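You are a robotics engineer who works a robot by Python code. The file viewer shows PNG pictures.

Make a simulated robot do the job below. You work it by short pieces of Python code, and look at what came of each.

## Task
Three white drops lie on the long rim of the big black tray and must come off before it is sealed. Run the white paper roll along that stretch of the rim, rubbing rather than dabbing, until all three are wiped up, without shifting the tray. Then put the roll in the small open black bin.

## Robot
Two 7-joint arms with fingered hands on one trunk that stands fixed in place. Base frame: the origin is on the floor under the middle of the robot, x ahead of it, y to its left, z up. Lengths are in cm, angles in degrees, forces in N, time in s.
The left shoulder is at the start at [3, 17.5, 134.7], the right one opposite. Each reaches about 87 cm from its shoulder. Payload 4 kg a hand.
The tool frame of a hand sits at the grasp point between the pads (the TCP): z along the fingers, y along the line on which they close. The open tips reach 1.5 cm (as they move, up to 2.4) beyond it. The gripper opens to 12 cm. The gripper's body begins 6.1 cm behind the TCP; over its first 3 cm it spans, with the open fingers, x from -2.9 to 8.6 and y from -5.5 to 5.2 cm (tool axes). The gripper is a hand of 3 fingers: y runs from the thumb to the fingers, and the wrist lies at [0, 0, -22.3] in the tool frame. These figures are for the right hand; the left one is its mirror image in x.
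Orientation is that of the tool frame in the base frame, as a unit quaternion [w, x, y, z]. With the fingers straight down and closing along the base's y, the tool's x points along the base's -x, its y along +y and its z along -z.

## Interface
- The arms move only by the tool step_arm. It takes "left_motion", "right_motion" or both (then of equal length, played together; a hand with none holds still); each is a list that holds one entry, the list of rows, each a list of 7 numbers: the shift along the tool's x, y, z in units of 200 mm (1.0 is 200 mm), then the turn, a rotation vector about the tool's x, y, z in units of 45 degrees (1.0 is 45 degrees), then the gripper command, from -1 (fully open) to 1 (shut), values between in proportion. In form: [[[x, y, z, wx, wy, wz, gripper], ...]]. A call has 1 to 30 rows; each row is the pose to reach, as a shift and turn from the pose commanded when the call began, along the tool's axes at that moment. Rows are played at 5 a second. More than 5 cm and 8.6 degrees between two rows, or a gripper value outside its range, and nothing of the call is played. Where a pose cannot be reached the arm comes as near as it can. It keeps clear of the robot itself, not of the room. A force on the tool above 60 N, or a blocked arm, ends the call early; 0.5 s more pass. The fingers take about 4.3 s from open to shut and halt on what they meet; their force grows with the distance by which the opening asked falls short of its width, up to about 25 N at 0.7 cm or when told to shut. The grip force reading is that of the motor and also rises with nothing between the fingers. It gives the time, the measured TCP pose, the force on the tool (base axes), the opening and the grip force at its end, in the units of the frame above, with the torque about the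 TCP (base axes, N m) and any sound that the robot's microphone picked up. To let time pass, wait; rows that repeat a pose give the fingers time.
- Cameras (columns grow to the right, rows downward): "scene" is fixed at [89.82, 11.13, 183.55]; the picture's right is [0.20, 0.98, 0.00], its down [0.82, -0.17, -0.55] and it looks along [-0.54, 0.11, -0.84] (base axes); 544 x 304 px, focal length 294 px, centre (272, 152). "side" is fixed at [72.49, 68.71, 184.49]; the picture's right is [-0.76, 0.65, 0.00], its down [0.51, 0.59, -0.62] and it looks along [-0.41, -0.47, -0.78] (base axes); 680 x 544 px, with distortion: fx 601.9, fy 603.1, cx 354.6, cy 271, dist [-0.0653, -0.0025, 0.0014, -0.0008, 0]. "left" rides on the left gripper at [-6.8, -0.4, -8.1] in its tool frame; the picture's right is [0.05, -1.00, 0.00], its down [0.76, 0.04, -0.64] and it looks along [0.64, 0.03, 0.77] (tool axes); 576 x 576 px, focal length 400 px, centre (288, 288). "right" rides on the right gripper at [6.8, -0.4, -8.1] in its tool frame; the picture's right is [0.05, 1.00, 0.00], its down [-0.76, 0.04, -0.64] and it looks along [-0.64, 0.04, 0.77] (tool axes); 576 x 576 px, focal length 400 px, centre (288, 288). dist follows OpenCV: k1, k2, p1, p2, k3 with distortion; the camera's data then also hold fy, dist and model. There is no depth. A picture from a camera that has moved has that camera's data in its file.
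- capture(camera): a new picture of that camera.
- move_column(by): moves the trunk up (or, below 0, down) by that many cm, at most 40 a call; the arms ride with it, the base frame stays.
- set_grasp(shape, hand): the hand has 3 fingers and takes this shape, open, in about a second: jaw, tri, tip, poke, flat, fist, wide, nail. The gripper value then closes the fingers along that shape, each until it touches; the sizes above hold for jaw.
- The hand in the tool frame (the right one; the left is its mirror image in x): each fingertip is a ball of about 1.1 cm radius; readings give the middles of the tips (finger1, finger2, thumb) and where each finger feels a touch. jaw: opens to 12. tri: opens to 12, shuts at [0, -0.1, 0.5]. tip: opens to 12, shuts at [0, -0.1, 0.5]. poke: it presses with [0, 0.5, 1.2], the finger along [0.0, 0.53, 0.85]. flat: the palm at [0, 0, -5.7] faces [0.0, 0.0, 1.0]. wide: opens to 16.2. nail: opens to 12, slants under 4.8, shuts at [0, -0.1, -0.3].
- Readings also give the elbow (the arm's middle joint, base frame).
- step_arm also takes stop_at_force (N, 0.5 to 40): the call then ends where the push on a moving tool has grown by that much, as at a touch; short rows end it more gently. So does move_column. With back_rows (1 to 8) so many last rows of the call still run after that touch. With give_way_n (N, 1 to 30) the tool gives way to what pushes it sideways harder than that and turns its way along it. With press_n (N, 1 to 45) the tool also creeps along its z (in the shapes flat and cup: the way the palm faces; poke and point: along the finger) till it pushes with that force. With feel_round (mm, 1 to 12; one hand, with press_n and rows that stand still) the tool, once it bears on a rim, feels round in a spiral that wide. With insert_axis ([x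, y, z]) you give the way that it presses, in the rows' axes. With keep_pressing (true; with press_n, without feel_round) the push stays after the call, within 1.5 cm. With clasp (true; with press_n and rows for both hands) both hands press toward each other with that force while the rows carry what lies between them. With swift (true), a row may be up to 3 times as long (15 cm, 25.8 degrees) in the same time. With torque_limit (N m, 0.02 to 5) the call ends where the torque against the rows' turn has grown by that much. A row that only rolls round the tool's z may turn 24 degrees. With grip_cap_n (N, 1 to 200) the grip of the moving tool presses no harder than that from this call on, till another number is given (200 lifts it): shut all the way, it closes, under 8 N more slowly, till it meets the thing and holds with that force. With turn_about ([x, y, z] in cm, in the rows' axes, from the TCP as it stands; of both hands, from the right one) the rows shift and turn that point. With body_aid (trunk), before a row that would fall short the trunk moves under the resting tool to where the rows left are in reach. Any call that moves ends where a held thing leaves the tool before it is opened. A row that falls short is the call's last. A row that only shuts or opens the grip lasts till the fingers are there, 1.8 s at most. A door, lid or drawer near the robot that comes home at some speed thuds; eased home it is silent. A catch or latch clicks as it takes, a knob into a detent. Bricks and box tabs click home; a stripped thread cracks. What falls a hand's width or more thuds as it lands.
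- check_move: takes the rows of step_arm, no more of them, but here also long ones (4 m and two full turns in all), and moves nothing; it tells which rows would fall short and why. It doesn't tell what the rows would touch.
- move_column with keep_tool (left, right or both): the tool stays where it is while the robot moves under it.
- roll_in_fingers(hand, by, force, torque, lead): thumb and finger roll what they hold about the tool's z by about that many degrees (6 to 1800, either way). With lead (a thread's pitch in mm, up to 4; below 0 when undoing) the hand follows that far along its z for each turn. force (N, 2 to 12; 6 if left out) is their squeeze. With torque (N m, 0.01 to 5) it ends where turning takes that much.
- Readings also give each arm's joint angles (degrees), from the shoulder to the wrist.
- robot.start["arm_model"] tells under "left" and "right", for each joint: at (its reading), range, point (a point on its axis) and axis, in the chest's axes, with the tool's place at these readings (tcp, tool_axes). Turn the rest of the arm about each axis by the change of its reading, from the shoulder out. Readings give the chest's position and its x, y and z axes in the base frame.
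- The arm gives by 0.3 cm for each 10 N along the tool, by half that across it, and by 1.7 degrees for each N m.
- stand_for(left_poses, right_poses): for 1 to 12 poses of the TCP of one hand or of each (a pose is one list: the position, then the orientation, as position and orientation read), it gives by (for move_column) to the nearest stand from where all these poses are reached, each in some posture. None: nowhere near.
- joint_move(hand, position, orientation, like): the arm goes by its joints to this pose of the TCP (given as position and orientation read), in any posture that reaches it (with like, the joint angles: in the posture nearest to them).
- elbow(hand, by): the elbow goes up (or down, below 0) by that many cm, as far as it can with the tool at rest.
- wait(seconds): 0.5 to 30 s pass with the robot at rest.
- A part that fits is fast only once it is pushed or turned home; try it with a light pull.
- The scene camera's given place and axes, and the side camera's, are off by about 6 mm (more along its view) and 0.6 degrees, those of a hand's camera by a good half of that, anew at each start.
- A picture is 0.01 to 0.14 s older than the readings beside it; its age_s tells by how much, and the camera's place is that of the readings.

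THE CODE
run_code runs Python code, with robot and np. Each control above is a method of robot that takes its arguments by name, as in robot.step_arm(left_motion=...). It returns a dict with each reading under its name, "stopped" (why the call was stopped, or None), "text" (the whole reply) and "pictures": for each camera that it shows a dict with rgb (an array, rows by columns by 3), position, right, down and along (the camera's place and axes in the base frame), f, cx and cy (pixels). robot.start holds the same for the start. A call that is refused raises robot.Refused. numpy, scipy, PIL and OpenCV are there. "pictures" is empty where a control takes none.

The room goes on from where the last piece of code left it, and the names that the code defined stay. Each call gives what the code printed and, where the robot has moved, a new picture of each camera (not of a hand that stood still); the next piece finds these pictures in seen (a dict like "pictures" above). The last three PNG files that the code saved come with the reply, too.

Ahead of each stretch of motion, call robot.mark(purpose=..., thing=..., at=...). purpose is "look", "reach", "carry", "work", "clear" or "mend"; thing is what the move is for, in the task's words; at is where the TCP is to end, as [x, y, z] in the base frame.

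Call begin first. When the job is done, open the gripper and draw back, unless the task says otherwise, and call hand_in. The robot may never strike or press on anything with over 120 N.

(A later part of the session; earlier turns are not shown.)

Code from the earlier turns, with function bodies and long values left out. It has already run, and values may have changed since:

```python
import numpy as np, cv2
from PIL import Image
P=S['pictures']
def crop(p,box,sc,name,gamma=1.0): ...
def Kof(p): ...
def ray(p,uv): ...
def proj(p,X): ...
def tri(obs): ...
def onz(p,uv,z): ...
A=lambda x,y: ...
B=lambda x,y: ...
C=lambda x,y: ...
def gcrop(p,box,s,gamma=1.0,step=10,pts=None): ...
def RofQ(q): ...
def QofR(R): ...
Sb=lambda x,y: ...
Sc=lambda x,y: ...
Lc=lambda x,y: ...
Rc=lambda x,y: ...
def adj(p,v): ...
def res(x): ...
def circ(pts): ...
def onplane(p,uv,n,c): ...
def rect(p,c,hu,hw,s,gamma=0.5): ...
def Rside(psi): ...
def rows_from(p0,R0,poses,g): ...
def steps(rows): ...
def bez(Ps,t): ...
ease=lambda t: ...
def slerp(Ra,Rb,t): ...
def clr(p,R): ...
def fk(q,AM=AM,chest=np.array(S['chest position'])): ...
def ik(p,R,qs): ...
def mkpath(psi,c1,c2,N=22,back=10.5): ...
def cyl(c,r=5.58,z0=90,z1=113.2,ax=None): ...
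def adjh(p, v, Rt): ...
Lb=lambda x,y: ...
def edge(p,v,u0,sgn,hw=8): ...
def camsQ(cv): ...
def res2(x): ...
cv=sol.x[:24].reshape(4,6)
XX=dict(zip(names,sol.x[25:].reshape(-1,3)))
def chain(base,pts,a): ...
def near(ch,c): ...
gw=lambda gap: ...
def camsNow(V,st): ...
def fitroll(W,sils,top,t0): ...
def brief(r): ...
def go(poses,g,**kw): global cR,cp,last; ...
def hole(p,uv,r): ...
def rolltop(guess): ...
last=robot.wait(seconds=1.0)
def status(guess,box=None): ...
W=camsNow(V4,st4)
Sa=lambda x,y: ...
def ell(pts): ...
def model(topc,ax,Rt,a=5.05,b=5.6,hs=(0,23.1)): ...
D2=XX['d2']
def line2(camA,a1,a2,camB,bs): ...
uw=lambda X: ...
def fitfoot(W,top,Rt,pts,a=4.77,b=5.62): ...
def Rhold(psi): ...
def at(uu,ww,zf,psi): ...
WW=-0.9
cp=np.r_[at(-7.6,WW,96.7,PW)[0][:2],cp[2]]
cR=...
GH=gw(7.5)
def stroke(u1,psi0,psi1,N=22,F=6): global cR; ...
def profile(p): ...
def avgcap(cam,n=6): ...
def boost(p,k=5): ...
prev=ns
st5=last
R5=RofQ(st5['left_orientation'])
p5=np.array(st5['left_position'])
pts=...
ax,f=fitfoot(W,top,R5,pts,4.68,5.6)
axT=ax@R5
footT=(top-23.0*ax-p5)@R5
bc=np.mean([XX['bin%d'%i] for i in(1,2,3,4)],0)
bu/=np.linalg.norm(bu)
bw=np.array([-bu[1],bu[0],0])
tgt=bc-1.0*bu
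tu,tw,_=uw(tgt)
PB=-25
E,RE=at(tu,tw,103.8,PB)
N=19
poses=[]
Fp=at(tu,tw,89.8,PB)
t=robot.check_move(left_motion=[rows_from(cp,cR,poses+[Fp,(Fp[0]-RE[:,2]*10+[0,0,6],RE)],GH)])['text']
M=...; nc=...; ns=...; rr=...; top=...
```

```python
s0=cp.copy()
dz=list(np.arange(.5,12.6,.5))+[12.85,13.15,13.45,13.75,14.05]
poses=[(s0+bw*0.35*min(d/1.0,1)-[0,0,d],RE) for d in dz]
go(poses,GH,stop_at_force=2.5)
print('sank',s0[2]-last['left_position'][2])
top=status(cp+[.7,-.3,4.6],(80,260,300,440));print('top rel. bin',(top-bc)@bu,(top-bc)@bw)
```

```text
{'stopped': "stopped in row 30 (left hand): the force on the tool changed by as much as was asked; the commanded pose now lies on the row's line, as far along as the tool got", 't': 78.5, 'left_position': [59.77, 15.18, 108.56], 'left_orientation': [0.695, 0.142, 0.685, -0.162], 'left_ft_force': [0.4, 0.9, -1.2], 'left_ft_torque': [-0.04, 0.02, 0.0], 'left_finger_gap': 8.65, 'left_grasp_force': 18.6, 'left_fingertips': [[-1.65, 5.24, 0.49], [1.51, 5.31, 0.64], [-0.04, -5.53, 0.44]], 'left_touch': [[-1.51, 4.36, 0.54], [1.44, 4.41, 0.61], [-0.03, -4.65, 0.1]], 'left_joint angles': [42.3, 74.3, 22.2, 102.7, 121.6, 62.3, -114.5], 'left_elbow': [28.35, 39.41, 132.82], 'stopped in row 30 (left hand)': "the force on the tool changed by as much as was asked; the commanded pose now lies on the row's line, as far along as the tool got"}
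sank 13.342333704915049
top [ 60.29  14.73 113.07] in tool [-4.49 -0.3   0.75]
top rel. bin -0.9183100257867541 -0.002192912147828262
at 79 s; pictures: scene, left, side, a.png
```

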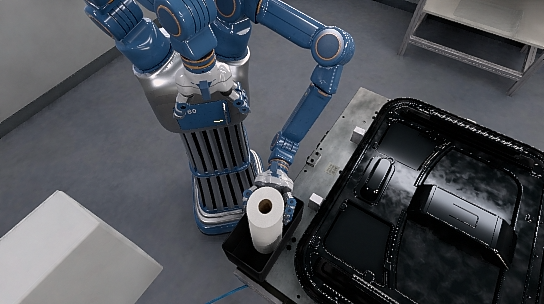

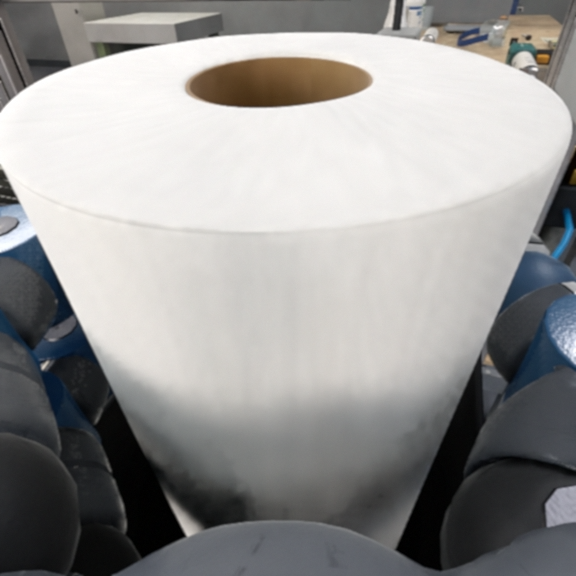

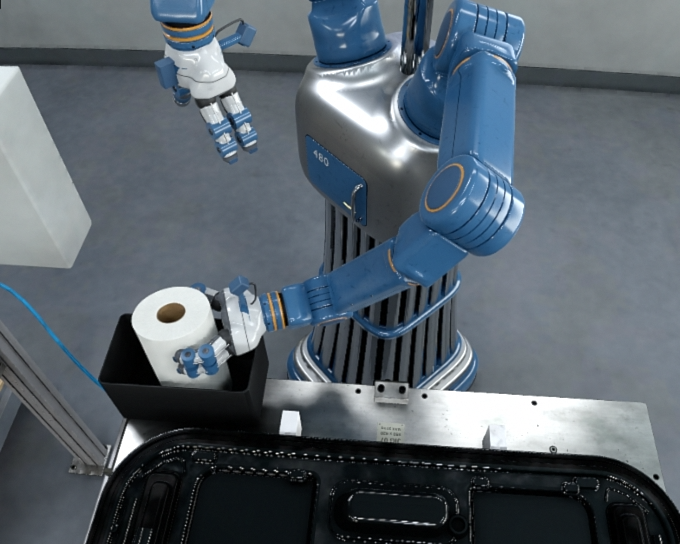

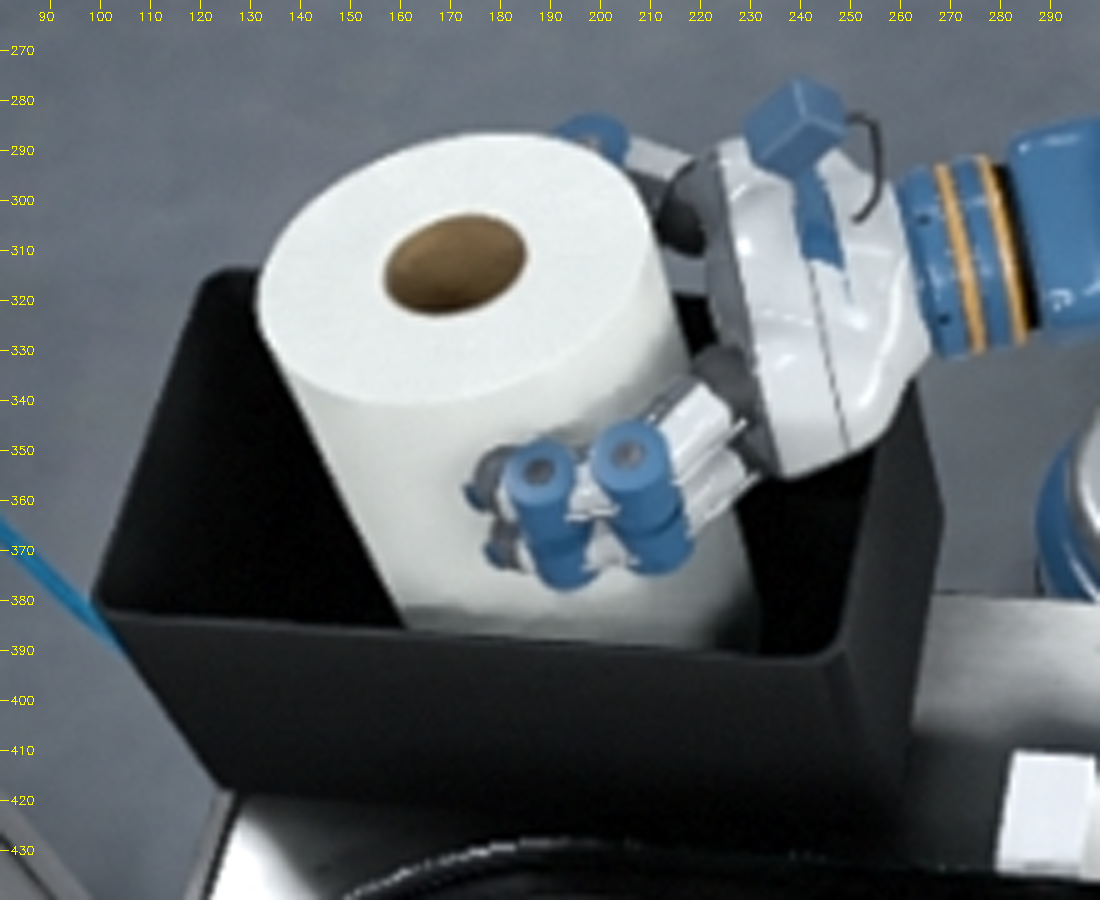

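```python
cR=RE.copy();s0=cp.copy();zb=Rside(PB)[:,2]
End=s0-zb*13+[0,3,11]
N=11
ret=[(bez([s0,s0-zb*8+[0,0,2],End],ease((i+1)/N)),RE) for i in range(N)]
t=robot.check_move(left_motion=[rows_from(cp,cR,ret,-1)])['text'];print(t)
robot.mark(purpose='clear',thing='white paper roll',at=[float(v) for v in End])
go([(s0,RE)],-1)
if t.startswith('every row') and last['left_finger_gap']>13: go(ret,-1)
top=status([60.3,14.7,113.1]);print('top rel. bin',(top-bc)@bu,(top-bc)@bw)
ns,nc=avgcap('side',3),avgcap('scene',3);print(profile(ns))
Image.fromarray(np.vstack([rect(adj(boost(p,4),c_),D2,22,4,28,0.7) for p,c_ in((P['side'],cv[1]),(ns,cv[1]),(P['scene'],cv[0]),(nc,cv[0]))])).save('a.png')
for nm,(x0,y0,x1,y1) in{'tray left':(90,440,320,540),'tray right':(480,460,670,540),'bin':(95,385,270,425)}.items():
    a_=P['side']['rgb'][y0:y1,x0:x1].mean(2);b_=ns['rgb'][y0:y1,x0:x1].mean(2)
    m=np.eye(2,3,dtype=np.float32);cc,m=cv2.findTransformECC(a_.astype(np.float32),b_.astype(np.float32),m,cv2.MOTION_TRANSLATION);print(nm,m[:,2].round(2),round(cc,3))
Image.fromarray(gcrop(robot.capture(camera='right')['pictures']['right'],(200,50,576,426),2,0.6,50)).save('b.png')
```

```text
every row is in reach
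left fingertips at the last pose, as now bent (base frame): [[50.6, 28.3, 120.9], [50.8, 28.2, 117.8], [46.0, 18.6, 119.5]]
{'stopped': None, 't': 80.3, 'left_position': [59.77, 15.18, 108.59], 'left_orientation': [0.696, 0.142, 0.685, -0.162], 'left_ft_force': [0.4, 1.0, 0.7], 'left_mean force': [0.15, 0.04, -0.33], 'left_ft_torque': [0.03, 0.01, 0.01], 'left_finger_gap': 16.08, 'left_grasp_force': 0.0, 'left_fingertips': [[-1.51, 9.08, -1.06], [1.47, 9.01, -0.89], [0.02, -9.05, -1.12]], 'left_joint angles': [42.3, 74.3, 22.2, 102.7, 121.5, 62.4, -114.5], 'left_elbow': [28.35, 39.41, 132.82]}
{'stopped': None, 't': 82.8, 'left_position': [47.98, 23.76, 119.11], 'left_orientation': [0.695, 0.143, 0.685, -0.163], 'left_ft_force': [0.3, 0.0, -0.9], 'left_ft_torque': [0.0, 0.0, 0.01], 'left_finger_gap': 16.1, 'left_grasp_force': 0.1, 'left_fingertips': [[-1.51, 9.08, -1.06], [1.47, 9.01, -0.89], [0.01, -9.22, -1.3]], 'left_joint angles': [56.4, 47.5, 19.0, 130.5, 112.9, 68.6, -109.1], 'left_elbow': [18.81, 44.67, 146.02]}
top [ 60.54  14.63 113.02] in tool [ 6.46 -2.81 15.12]
top rel. bin -0.6693385464179094 0.1003409966867071
[6.0, 4.3, 3.6, 11.6, 7.4, 7.8]
tray left [-0.01  0.01] 0.998
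tray right [-0.01 -0.02] 0.999
bin [1.66 3.78] 0.933
at 83 s; pictures: scene, left, side, a.png, b.png
```

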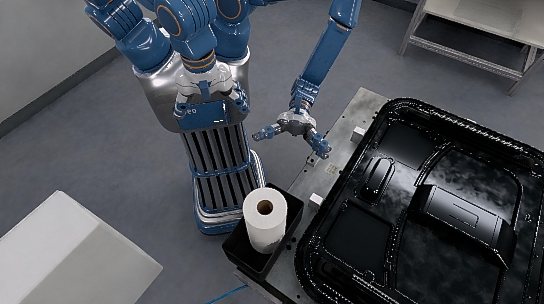

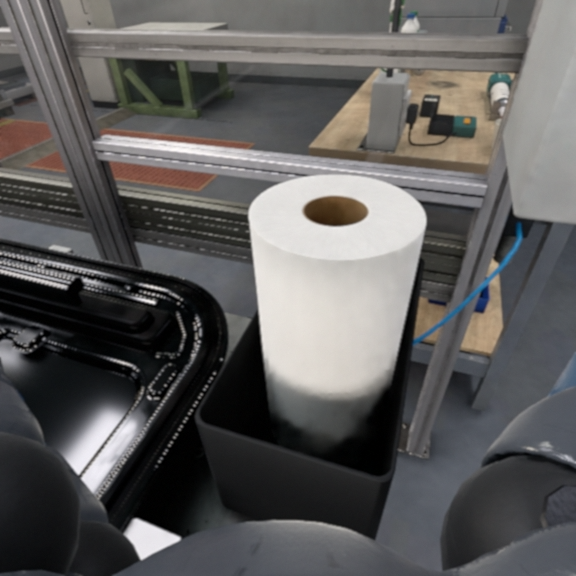

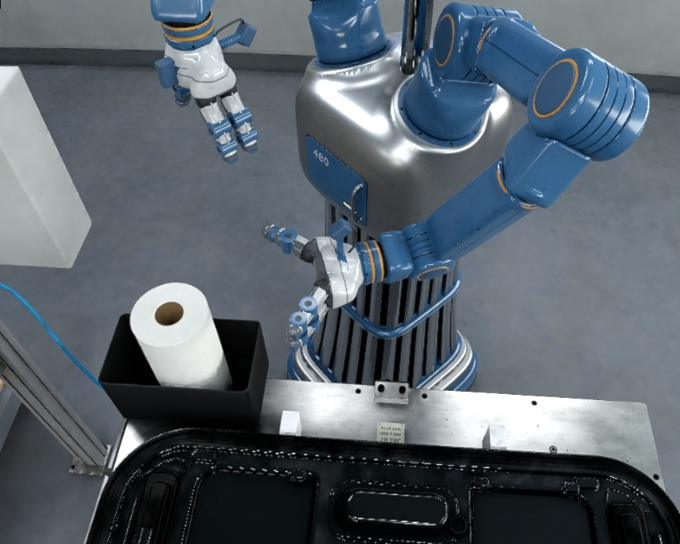

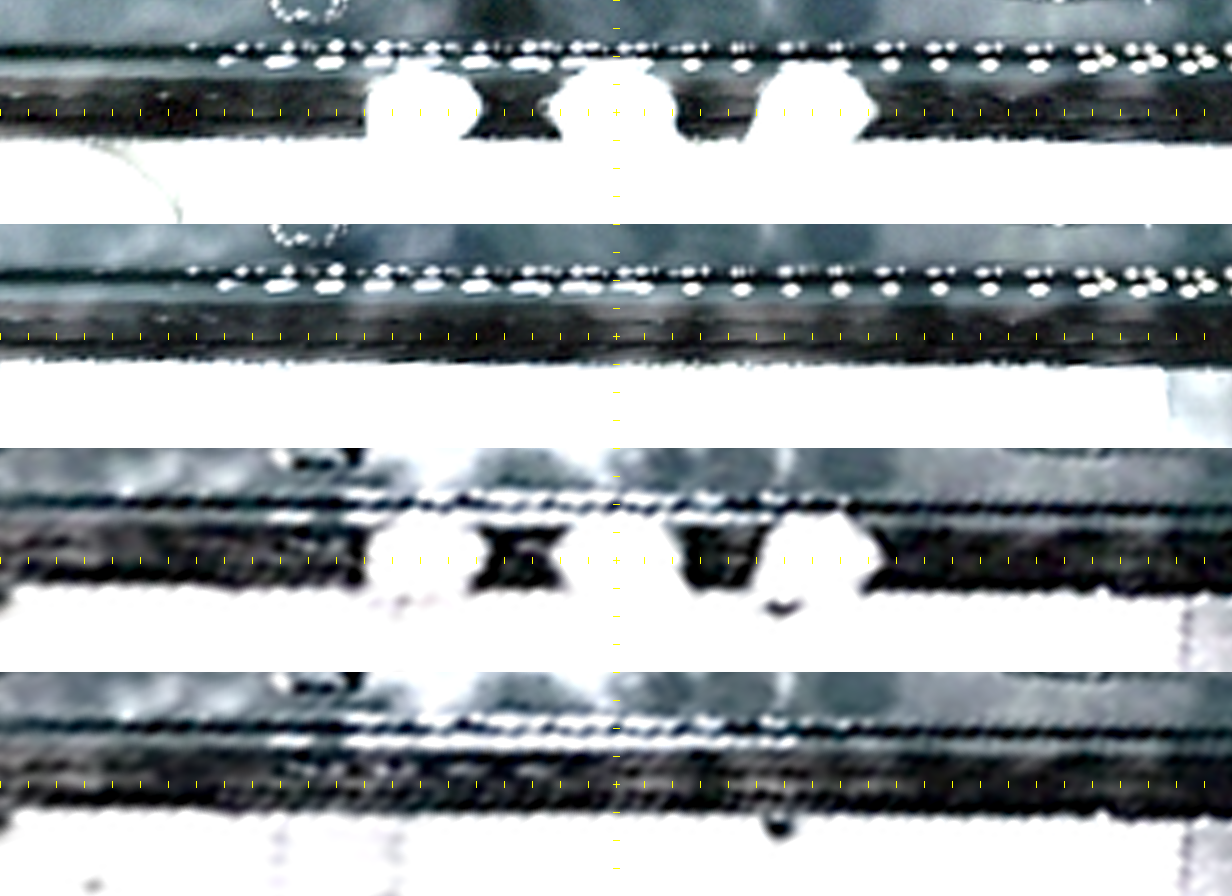

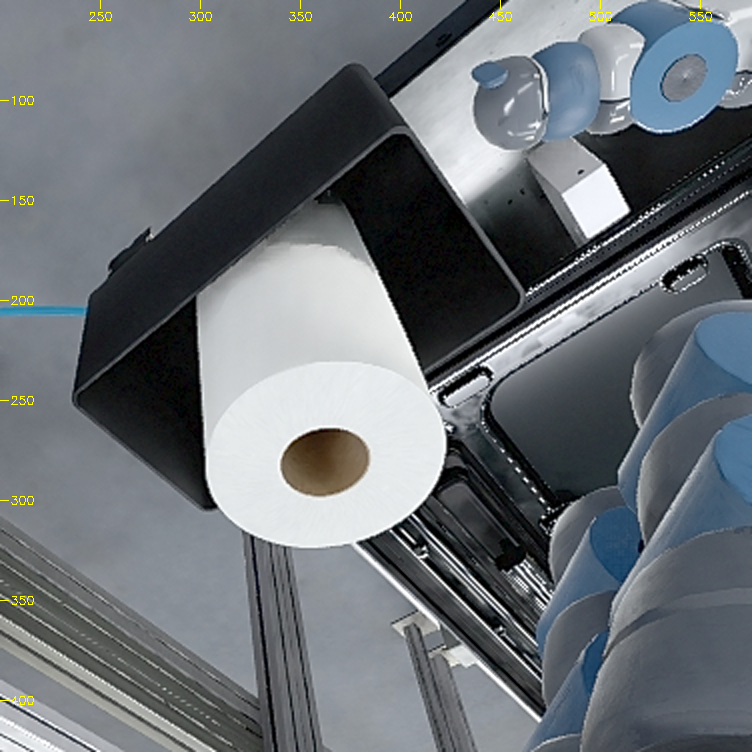

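```python
for nm,(x0,y0,x1,y1) in{'bin far end':(90,330,132,425),'bin near end':(240,312,275,378)}.items():
    a_=P['side']['rgb'][y0:y1,x0:x1].mean(2);b_=ns['rgb'][y0:y1,x0:x1].mean(2)
    m=np.eye(2,3,dtype=np.float32);cc,m=cv2.findTransformECC(a_.astype(np.float32),b_.astype(np.float32),m,cv2.MOTION_TRANSLATION);print(nm,m[:,2].round(2),round(cc,3))
status([60.5,14.6,113])
```

```text
bin far end [-0.06 -0.39] 0.991
bin near end [-0.01 -0.06] 0.998
top [ 60.55  14.63 113.02] in tool [ 6.46 -2.81 15.13]
at 83 s; pictures: none, as the robot has not moved
```

Request:
hand_in()

```text
Handed in.
```

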